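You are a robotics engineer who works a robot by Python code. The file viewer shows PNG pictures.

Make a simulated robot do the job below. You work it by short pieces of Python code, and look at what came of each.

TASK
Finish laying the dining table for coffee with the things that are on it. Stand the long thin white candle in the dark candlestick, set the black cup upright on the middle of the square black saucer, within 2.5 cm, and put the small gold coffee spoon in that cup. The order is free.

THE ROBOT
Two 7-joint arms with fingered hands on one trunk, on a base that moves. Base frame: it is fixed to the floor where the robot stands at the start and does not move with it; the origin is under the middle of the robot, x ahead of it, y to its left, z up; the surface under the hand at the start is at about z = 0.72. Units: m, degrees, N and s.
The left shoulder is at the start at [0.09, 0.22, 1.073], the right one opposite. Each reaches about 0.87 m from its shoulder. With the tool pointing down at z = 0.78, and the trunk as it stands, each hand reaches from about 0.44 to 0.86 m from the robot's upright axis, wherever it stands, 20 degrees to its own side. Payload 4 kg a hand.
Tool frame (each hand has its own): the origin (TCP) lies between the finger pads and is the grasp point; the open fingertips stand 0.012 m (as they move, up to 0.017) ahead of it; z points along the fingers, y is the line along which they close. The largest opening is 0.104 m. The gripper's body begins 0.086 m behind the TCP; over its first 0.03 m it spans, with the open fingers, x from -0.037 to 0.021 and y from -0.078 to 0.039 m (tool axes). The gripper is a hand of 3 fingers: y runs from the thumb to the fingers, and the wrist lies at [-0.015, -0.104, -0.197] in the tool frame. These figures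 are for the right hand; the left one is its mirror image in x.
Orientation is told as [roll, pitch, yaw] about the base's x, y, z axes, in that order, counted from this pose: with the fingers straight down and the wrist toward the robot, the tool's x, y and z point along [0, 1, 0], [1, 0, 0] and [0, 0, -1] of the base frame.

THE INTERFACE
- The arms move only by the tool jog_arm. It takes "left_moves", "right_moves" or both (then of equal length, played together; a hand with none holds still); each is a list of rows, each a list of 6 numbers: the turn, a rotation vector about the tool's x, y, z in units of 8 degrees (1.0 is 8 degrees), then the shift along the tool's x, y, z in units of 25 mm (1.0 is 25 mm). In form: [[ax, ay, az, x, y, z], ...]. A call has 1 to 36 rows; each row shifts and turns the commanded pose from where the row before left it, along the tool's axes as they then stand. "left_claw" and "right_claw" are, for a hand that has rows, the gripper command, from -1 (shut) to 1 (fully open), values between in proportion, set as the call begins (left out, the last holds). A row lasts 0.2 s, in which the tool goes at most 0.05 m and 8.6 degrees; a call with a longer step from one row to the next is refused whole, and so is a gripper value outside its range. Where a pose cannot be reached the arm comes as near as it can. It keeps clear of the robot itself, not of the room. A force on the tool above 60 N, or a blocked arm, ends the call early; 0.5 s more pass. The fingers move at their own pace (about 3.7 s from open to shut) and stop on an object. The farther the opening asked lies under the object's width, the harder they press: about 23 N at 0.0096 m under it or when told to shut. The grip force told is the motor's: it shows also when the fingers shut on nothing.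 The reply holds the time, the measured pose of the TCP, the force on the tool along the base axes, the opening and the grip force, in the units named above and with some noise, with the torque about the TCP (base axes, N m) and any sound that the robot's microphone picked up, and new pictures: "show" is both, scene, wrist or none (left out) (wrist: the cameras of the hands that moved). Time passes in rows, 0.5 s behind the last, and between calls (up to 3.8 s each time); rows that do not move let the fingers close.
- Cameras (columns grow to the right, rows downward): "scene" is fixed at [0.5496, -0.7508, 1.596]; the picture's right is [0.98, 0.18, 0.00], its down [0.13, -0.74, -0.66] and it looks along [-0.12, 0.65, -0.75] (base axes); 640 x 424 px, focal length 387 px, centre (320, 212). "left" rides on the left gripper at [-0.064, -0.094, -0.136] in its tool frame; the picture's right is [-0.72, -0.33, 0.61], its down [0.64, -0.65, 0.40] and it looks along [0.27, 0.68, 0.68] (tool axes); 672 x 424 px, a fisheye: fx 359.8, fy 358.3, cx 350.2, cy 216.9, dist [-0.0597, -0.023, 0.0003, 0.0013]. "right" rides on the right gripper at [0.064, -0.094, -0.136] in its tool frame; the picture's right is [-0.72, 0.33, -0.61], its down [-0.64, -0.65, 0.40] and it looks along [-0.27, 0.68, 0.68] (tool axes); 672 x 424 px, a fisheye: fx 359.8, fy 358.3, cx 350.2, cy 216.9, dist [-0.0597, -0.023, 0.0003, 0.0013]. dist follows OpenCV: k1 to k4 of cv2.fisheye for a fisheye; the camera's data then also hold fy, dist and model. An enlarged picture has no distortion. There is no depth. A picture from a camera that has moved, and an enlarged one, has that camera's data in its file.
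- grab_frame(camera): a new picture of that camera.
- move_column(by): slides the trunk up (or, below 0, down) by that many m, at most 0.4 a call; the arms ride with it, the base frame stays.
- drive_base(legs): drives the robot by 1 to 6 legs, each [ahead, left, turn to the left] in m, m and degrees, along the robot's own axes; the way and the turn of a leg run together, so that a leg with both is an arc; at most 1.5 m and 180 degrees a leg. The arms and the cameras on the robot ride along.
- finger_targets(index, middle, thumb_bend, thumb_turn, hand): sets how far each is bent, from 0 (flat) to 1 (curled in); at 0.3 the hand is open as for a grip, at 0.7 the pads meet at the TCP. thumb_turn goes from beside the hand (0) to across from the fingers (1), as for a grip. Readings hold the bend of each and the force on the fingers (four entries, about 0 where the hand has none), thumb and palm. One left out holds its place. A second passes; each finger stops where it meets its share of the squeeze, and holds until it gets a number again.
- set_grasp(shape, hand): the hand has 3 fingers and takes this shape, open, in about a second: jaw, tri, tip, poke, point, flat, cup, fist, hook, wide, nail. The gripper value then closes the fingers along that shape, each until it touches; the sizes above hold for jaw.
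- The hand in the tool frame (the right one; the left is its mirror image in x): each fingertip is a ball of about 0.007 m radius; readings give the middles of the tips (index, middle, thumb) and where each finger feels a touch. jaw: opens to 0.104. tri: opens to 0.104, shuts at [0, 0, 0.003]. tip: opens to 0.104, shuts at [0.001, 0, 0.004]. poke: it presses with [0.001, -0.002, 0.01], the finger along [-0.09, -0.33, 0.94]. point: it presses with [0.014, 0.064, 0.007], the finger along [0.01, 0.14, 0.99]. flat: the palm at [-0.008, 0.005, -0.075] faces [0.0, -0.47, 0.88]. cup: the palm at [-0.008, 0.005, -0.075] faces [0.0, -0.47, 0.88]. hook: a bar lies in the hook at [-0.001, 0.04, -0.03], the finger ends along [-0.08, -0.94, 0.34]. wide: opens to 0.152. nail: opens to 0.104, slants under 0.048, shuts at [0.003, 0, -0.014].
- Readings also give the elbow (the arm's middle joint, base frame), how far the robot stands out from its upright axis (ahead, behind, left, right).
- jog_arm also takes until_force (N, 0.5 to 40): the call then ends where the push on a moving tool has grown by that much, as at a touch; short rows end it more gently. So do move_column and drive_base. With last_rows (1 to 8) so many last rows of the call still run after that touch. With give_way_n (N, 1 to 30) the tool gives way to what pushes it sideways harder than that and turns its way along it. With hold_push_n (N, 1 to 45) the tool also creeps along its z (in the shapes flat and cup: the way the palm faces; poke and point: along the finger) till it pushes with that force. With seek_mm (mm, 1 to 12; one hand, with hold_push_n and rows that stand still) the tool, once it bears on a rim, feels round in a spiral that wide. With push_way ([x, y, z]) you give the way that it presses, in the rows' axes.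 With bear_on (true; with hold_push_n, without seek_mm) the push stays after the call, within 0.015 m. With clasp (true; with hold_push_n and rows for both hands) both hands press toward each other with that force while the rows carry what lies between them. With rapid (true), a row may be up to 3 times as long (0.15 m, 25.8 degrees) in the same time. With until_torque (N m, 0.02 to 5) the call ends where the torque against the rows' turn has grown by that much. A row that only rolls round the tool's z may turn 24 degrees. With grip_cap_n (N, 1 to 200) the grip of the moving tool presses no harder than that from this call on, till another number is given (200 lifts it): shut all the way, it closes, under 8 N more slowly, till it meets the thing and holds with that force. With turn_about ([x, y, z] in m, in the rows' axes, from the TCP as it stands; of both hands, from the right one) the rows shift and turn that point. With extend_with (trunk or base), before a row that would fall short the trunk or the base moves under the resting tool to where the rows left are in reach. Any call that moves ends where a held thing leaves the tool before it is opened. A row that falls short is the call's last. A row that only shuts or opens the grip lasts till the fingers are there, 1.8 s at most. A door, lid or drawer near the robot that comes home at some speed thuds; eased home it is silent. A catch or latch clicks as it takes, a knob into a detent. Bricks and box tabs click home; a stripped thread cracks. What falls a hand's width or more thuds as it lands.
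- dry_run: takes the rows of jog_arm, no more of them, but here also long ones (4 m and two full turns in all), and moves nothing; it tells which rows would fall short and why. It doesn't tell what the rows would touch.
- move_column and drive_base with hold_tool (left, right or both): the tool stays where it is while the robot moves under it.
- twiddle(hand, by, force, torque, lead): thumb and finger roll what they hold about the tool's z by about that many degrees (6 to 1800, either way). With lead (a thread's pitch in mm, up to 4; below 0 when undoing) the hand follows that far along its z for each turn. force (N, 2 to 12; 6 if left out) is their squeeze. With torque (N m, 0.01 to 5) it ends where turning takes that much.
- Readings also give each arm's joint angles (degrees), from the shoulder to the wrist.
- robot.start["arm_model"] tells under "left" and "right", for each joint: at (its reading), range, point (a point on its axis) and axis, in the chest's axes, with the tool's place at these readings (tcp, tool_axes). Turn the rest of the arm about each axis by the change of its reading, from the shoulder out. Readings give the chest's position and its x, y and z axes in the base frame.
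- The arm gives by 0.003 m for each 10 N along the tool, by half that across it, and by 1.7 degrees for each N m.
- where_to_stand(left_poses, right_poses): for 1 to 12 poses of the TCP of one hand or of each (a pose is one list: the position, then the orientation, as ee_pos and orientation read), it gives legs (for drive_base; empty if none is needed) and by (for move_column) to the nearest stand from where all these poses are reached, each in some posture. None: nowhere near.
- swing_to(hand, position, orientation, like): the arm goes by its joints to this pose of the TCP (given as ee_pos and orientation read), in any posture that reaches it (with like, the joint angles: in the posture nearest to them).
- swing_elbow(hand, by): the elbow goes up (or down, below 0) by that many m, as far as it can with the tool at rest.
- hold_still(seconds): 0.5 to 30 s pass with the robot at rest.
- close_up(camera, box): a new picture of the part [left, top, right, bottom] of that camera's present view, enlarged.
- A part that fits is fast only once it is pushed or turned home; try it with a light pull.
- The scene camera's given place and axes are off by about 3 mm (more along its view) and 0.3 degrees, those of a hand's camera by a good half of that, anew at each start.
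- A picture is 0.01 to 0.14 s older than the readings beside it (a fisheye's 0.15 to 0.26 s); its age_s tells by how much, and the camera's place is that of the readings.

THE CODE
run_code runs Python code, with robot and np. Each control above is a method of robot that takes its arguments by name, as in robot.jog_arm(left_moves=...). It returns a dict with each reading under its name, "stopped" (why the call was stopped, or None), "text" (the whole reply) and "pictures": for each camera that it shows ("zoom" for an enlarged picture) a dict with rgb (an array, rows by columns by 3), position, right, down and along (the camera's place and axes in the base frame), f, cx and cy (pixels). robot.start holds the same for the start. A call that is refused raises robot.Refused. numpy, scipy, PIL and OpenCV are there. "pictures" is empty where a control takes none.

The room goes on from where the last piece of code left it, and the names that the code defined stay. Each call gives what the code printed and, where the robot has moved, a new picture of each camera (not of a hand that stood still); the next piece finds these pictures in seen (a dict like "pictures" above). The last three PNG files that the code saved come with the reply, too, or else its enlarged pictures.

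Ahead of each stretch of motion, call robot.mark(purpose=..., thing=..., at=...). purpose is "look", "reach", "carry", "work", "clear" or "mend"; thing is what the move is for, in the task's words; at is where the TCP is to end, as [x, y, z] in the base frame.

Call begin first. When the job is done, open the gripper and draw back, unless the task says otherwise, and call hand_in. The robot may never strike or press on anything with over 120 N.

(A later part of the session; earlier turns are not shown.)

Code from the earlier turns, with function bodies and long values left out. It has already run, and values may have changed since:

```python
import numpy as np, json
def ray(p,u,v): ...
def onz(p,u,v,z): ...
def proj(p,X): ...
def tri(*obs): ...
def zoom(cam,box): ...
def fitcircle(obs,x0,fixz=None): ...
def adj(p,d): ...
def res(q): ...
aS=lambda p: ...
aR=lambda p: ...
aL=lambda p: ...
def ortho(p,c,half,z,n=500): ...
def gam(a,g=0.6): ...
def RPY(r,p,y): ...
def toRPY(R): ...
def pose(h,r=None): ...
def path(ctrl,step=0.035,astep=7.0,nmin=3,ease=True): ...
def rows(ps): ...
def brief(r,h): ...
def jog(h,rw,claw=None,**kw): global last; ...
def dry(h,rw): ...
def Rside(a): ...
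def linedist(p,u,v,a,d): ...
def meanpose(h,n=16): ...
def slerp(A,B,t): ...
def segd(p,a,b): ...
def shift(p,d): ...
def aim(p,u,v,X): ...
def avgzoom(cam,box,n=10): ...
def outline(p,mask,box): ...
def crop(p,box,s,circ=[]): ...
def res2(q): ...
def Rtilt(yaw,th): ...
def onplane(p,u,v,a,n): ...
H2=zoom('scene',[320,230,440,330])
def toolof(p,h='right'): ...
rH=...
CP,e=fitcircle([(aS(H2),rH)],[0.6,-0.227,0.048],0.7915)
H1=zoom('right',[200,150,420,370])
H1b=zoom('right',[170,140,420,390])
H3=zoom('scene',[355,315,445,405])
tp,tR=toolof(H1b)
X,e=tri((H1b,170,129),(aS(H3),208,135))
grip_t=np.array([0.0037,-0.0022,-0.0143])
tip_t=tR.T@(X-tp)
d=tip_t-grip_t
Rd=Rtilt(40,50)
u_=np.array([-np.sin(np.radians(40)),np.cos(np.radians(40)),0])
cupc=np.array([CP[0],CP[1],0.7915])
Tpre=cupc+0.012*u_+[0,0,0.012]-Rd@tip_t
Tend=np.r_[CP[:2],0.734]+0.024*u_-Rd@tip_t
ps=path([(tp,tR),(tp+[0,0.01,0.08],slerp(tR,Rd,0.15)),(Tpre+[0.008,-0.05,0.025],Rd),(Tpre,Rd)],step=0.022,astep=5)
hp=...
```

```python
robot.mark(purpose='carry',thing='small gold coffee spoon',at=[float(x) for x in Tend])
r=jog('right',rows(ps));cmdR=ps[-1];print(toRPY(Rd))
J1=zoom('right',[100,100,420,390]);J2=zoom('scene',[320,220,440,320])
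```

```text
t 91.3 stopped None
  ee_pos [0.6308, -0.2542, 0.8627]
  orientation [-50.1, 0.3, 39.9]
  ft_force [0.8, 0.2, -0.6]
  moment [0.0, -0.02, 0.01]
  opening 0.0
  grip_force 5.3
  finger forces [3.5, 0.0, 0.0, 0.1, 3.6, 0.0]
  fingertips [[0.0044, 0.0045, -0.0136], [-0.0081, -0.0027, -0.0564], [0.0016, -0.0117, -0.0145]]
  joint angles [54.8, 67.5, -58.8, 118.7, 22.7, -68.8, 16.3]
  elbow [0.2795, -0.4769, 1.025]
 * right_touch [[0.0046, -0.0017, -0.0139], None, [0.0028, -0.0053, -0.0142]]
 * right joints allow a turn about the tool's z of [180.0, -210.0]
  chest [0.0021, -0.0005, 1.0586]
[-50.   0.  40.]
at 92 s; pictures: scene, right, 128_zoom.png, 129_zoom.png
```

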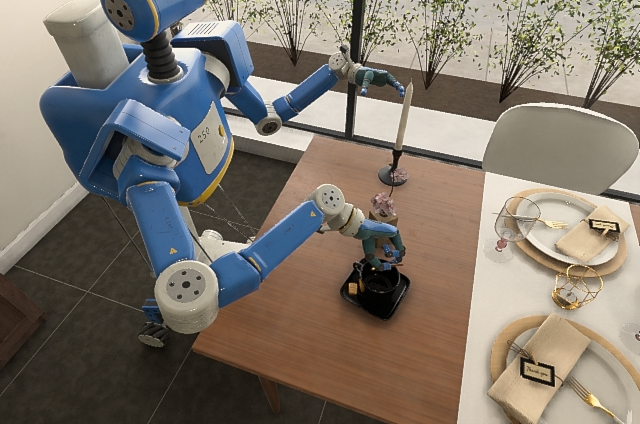

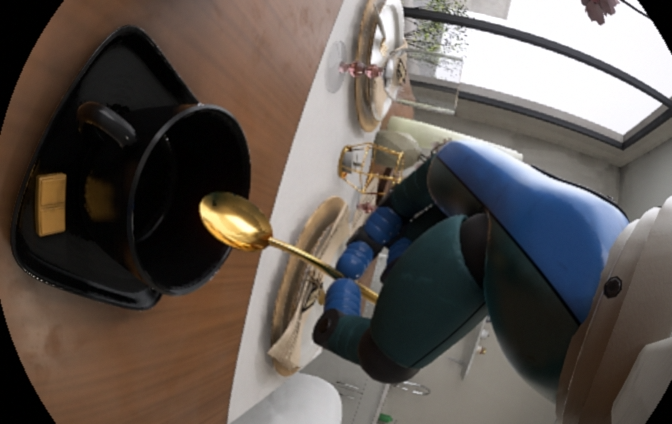

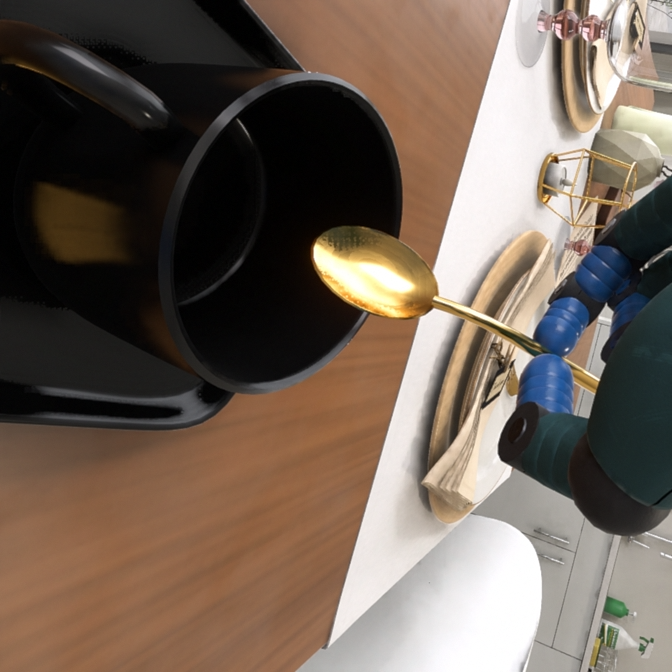

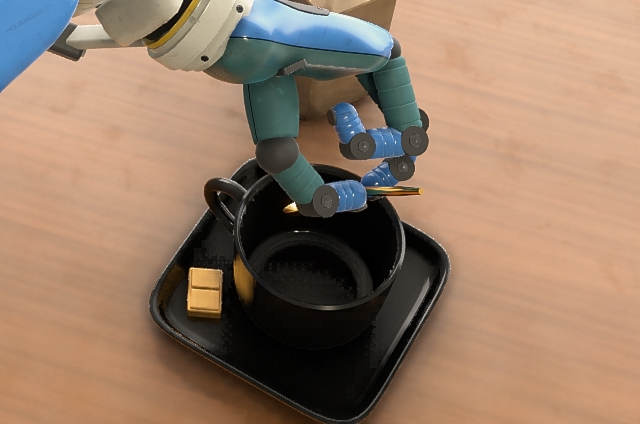

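```python
tp,tR=toolof(J1)
X,e=tri((J1,312,250),(aS(J2),284,209));print(X,e,tR.T@(X-tp),tp)
g=tp+tR@[0.0037,-0.0035,-0.014];d=X-g;print(g,np.linalg.norm(d),np.degrees(np.arcsin(-d[2]/np.linalg.norm(d))),np.degrees(np.arctan2(d[1],d[0])))
print('rim',fitcircle([(J1,[(160,280),(175,185),(215,120),(265,82),(310,72),(365,98),(395,150),(402,205),(350,340),(300,382),(250,393),(200,375),(170,335)]),(aS(H2),rH)],[.6,-.227,.048,.79]))
print('floor',fitcircle([(J1,[(180,303),(215,288),(245,250),(263,200),(262,160),(240,120)]),(aS(J2),[(255,255),(280,236),(310,231),(345,243),(368,270)])],[.6,-.227,.038,.735]))
```

```text
[ 0.5834 -0.2254  0.8102] [0.0008, 0.0008] [ 0.0746 -0.0199 -0.0057] [ 0.6324 -0.2525  0.8637]
[ 0.6213 -0.2446  0.8698] 0.07323936003855178 54.48874235223112 153.0762522945261
rim (array([ 0.6063, -0.2267,  0.0485,  0.7919]), np.float64(0.0016908066827893836))
floor (array([ 0.6068, -0.2266,  0.0365,  0.7377]), np.float64(0.0011958456100365986))
at 92 s; pictures: none, as the robot has not moved
```

```python
sh=np.array([0.585,-0.216,0.7365])-X
Te=cmdR[0]+sh
robot.mark(purpose='carry',thing='small gold coffee spoon',at=[float(x) for x in Te])
ps=path([cmdR,(cmdR[0]+sh*[1,0.6,0.5],Rd),(Te,Rd)],step=0.005)
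r=jog('right',rows(ps),until_force=2);cmdR=ps[-1];print(Te)
J1=zoom('right',[100,60,420,400]);J2=zoom('scene',[320,230,440,330])
```

```text
t 95.4 stopped None
  ee_pos [0.6328, -0.2439, 0.7889]
  orientation [-50.0, 0.4, 39.8]
  ft_force [0.0, 0.0, -0.1]
  moment [-0.01, -0.01, -0.03]
  opening 0.0001
  grip_force 4.9
  finger forces [4.2, 0.0, 0.0, 0.1, 4.1, 0.0]
  fingertips [[0.0044, 0.0045, -0.0136], [-0.0081, -0.0027, -0.0564], [0.0016, -0.0117, -0.0145]]
  joint angles [48.5, 61.5, -62.1, 113.8, 12.0, -65.9, 20.0]
  elbow [0.2824, -0.4644, 0.9822]
 * right_touch [[0.0029, -0.0007, -0.0141], None, [0.0031, -0.0051, -0.0139]]
 * right joints allow a turn about the tool's z of [210.0, -220.0]
  chest [0.0021, -0.0004, 1.0586]
[ 0.6332 -0.2445  0.7892]
at 96 s; pictures: scene, right, 132_zoom.png, 133_zoom.png
```

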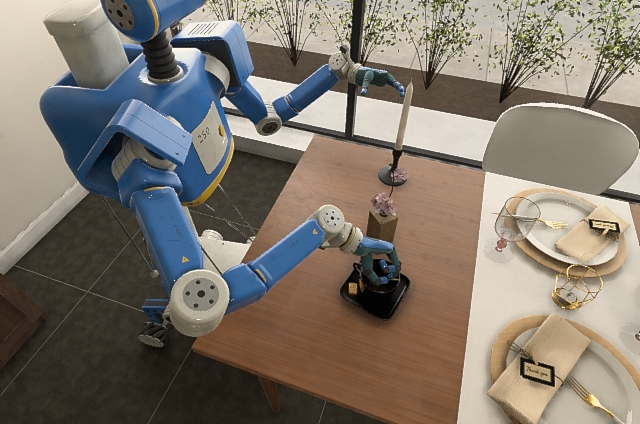

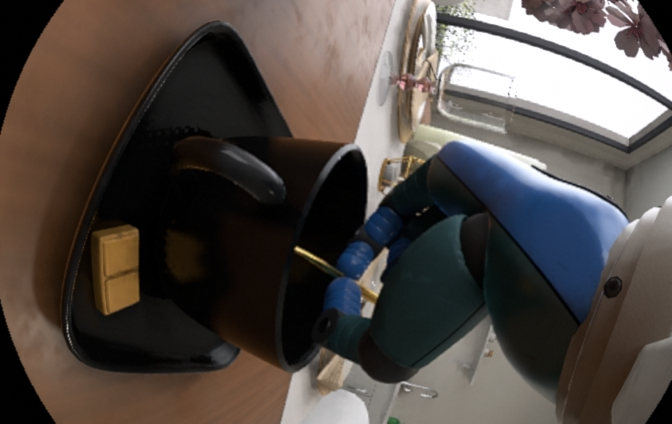

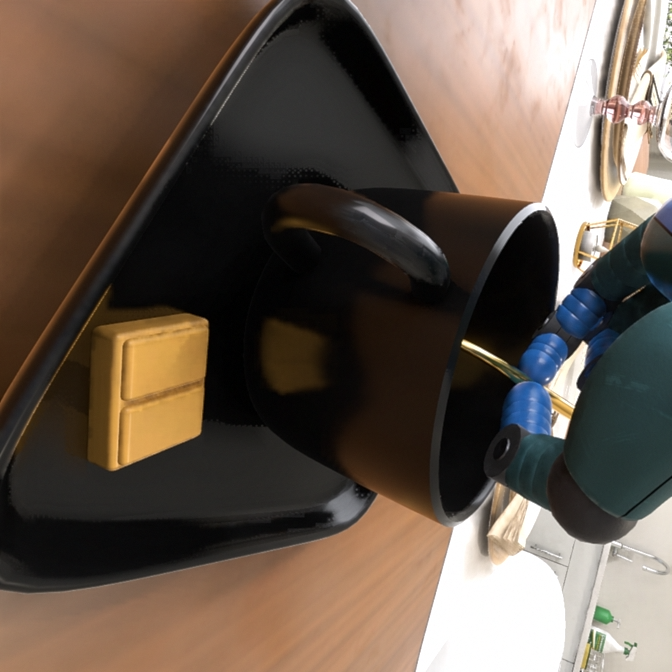

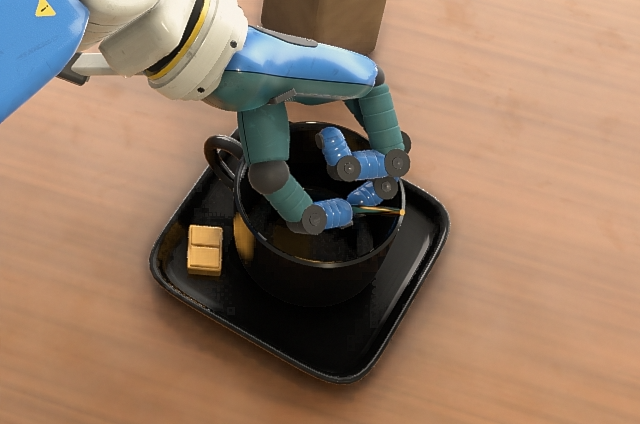

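```python
robot.mark(purpose='clear',thing='small gold coffee spoon',at=[0.55,-0.31,0.93])
ps=[(Te+[0,0,dz],Rd) for dz in (0,0,0,0.001,0.003,0.005)]
r=jog('right',rows(ps),claw=-0.66);cmdR=ps[-1]
J1=zoom('right',[200,130,440,400]);J2=zoom('scene',[320,230,440,330])
```

```text
t 98.5 stopped None
  ee_pos [0.6331, -0.2449, 0.7932]
  orientation [-50.0, 0.4, 40.1]
  ft_force [-0.1, 0.1, 1.4]
  moment [0.04, -0.01, 0.01]
  opening 0.018
  grip_force 0.1
  finger forces [0.0, 0.0, 0.0, 0.1, 0.0, 0.0]
  fingertips [[0.0022, 0.0161, -0.0145], [-0.009, -0.0039, -0.0489], [0.0024, -0.0175, -0.0154]]
  joint angles [48.8, 61.8, -61.8, 114.2, 12.5, -66.2, 19.7]
  elbow [0.2806, -0.4668, 0.979]
 * right joints allow a turn about the tool's z of [210.0, -220.0]
  chest [0.0021, -0.0004, 1.0586]
at 99 s; pictures: scene, right, 136_zoom.png, 137_zoom.png
```

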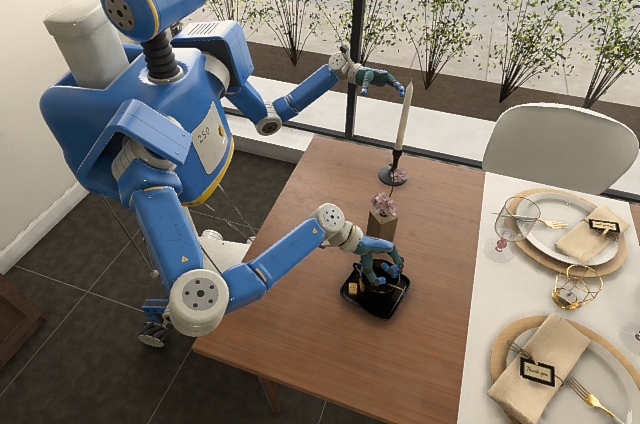

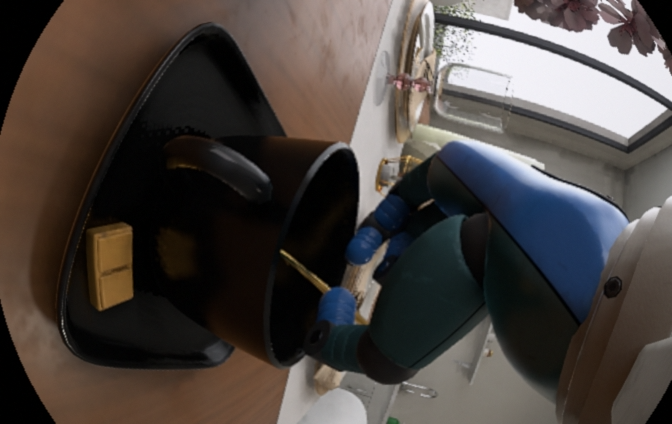

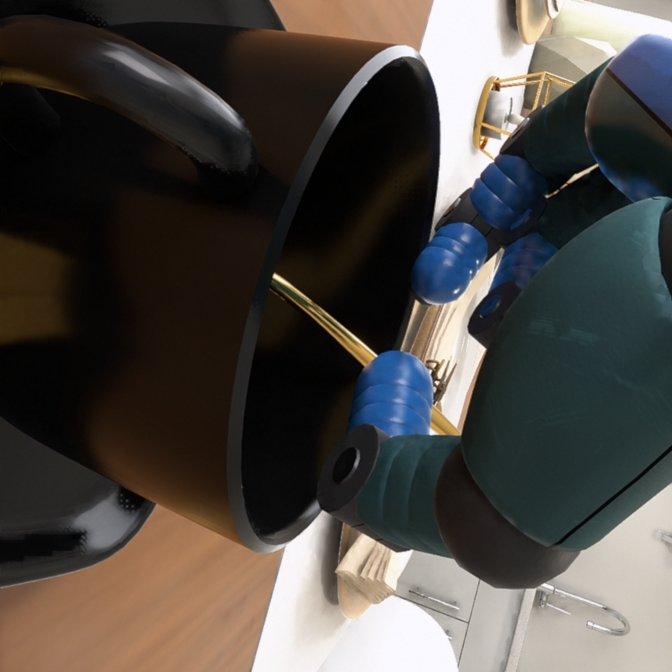

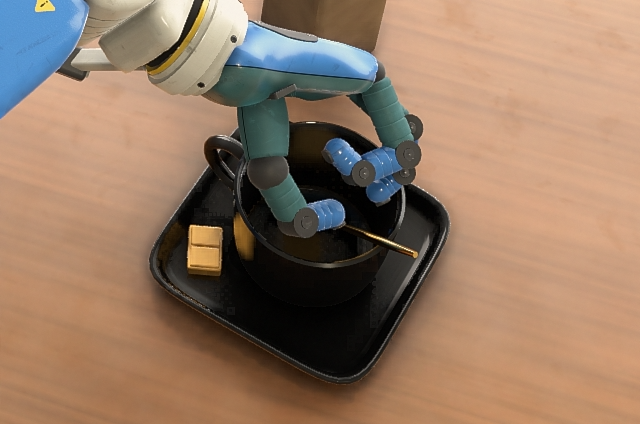

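```python
end=np.array([0.53,-0.32,0.93]);Re=Rtilt(25,25)
ps=path([cmdR,(cmdR[0]+[-0.005,-0.005,0.08],Rd),(end,Re)],step=0.03)
dry('right',rows(ps))
robot.mark(purpose='clear',thing='small gold coffee spoon',at=[float(x) for x in end])
r=jog('right',rows(ps),claw=1,grip_cap_n=200)
```

```text
every row is in reach
right fingertips at the last pose, as now bent (base frame): [[0.541, -0.305, 0.941], [0.522, -0.31, 0.977], [0.511, -0.319, 0.943]]
t 103.2 stopped None
  ee_pos [0.5301, -0.3202, 0.9292]
  orientation [-25.1, 0.0, 25.2]
  ft_force [0.2, -0.1, -0.1]
  moment [0.01, 0.02, 0.0]
  opening 0.1039
  grip_force 0.0
  finger forces [0.0, 0.1, 0.0, 0.0, 0.0, 0.1]
  fingertips [[-0.0005, 0.0583, 0.0018], [-0.0082, -0.0038, -0.0471], [0.0008, -0.0589, 0.0025]]
  joint angles [51.3, 93.3, -42.8, 128.6, 62.3, -65.8, 24.9]
  elbow [0.1735, -0.5273, 1.1158]
 * right joints allow a turn about the tool's z of [130.0, -200.0]
  chest [0.0017, 0.0004, 1.0578]
at 103 s; pictures: scene, right
```

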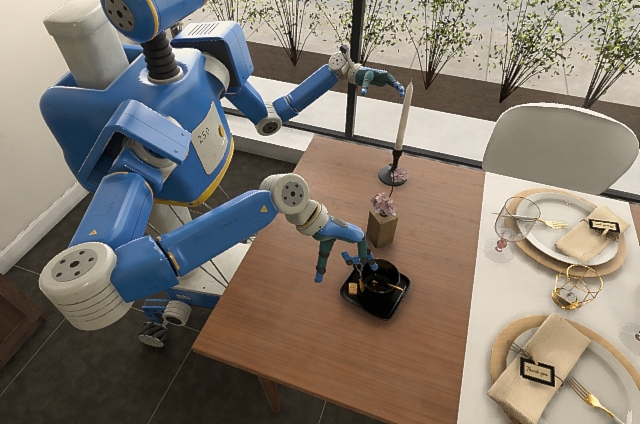

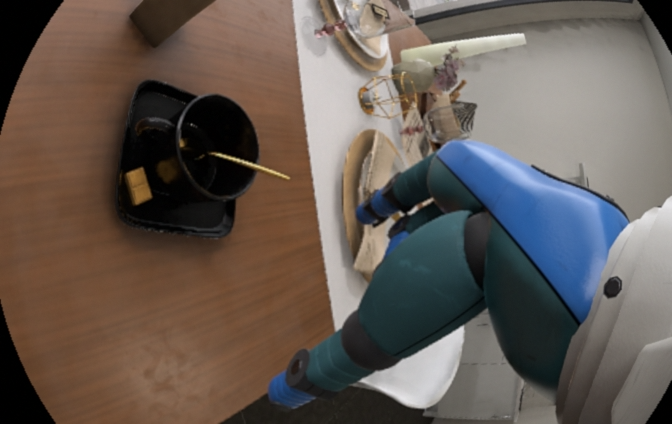

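```python
K1=zoom('scene',[320,230,440,330]);K2=zoom('scene',[340,70,470,255]);K3=zoom('right',[90,40,330,260])
```

```text
at 106 s; pictures: 142_zoom.png, 143_zoom.png, 144_zoom.png
```

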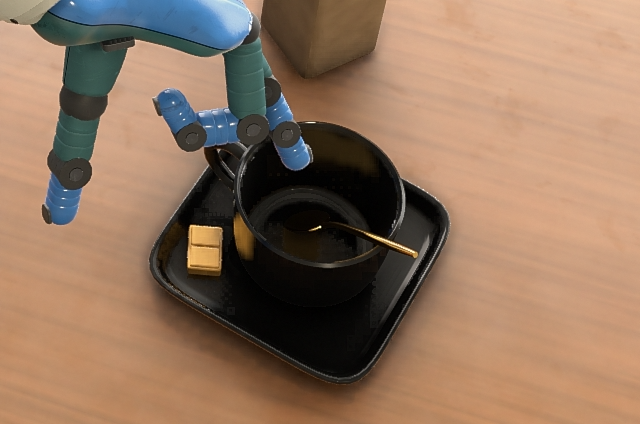

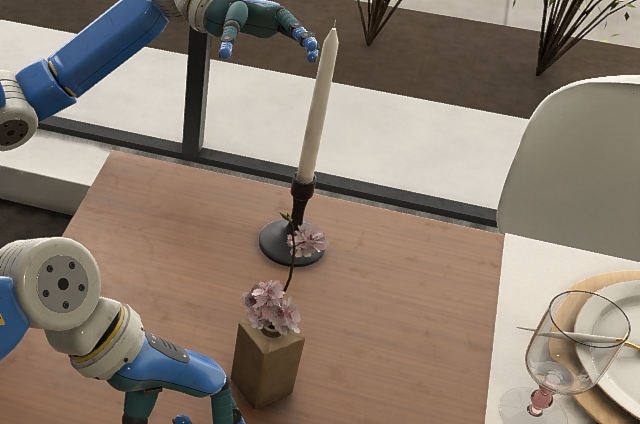

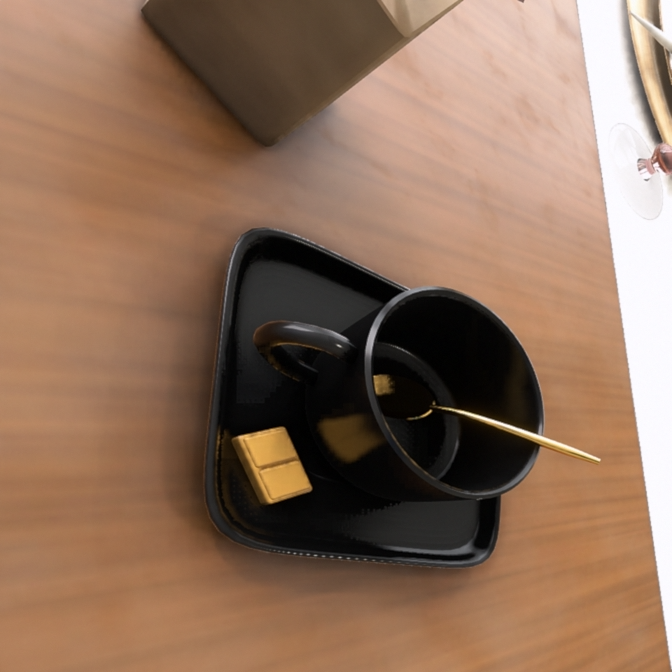

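Request:
hand_in()

```text
Handed in.
```

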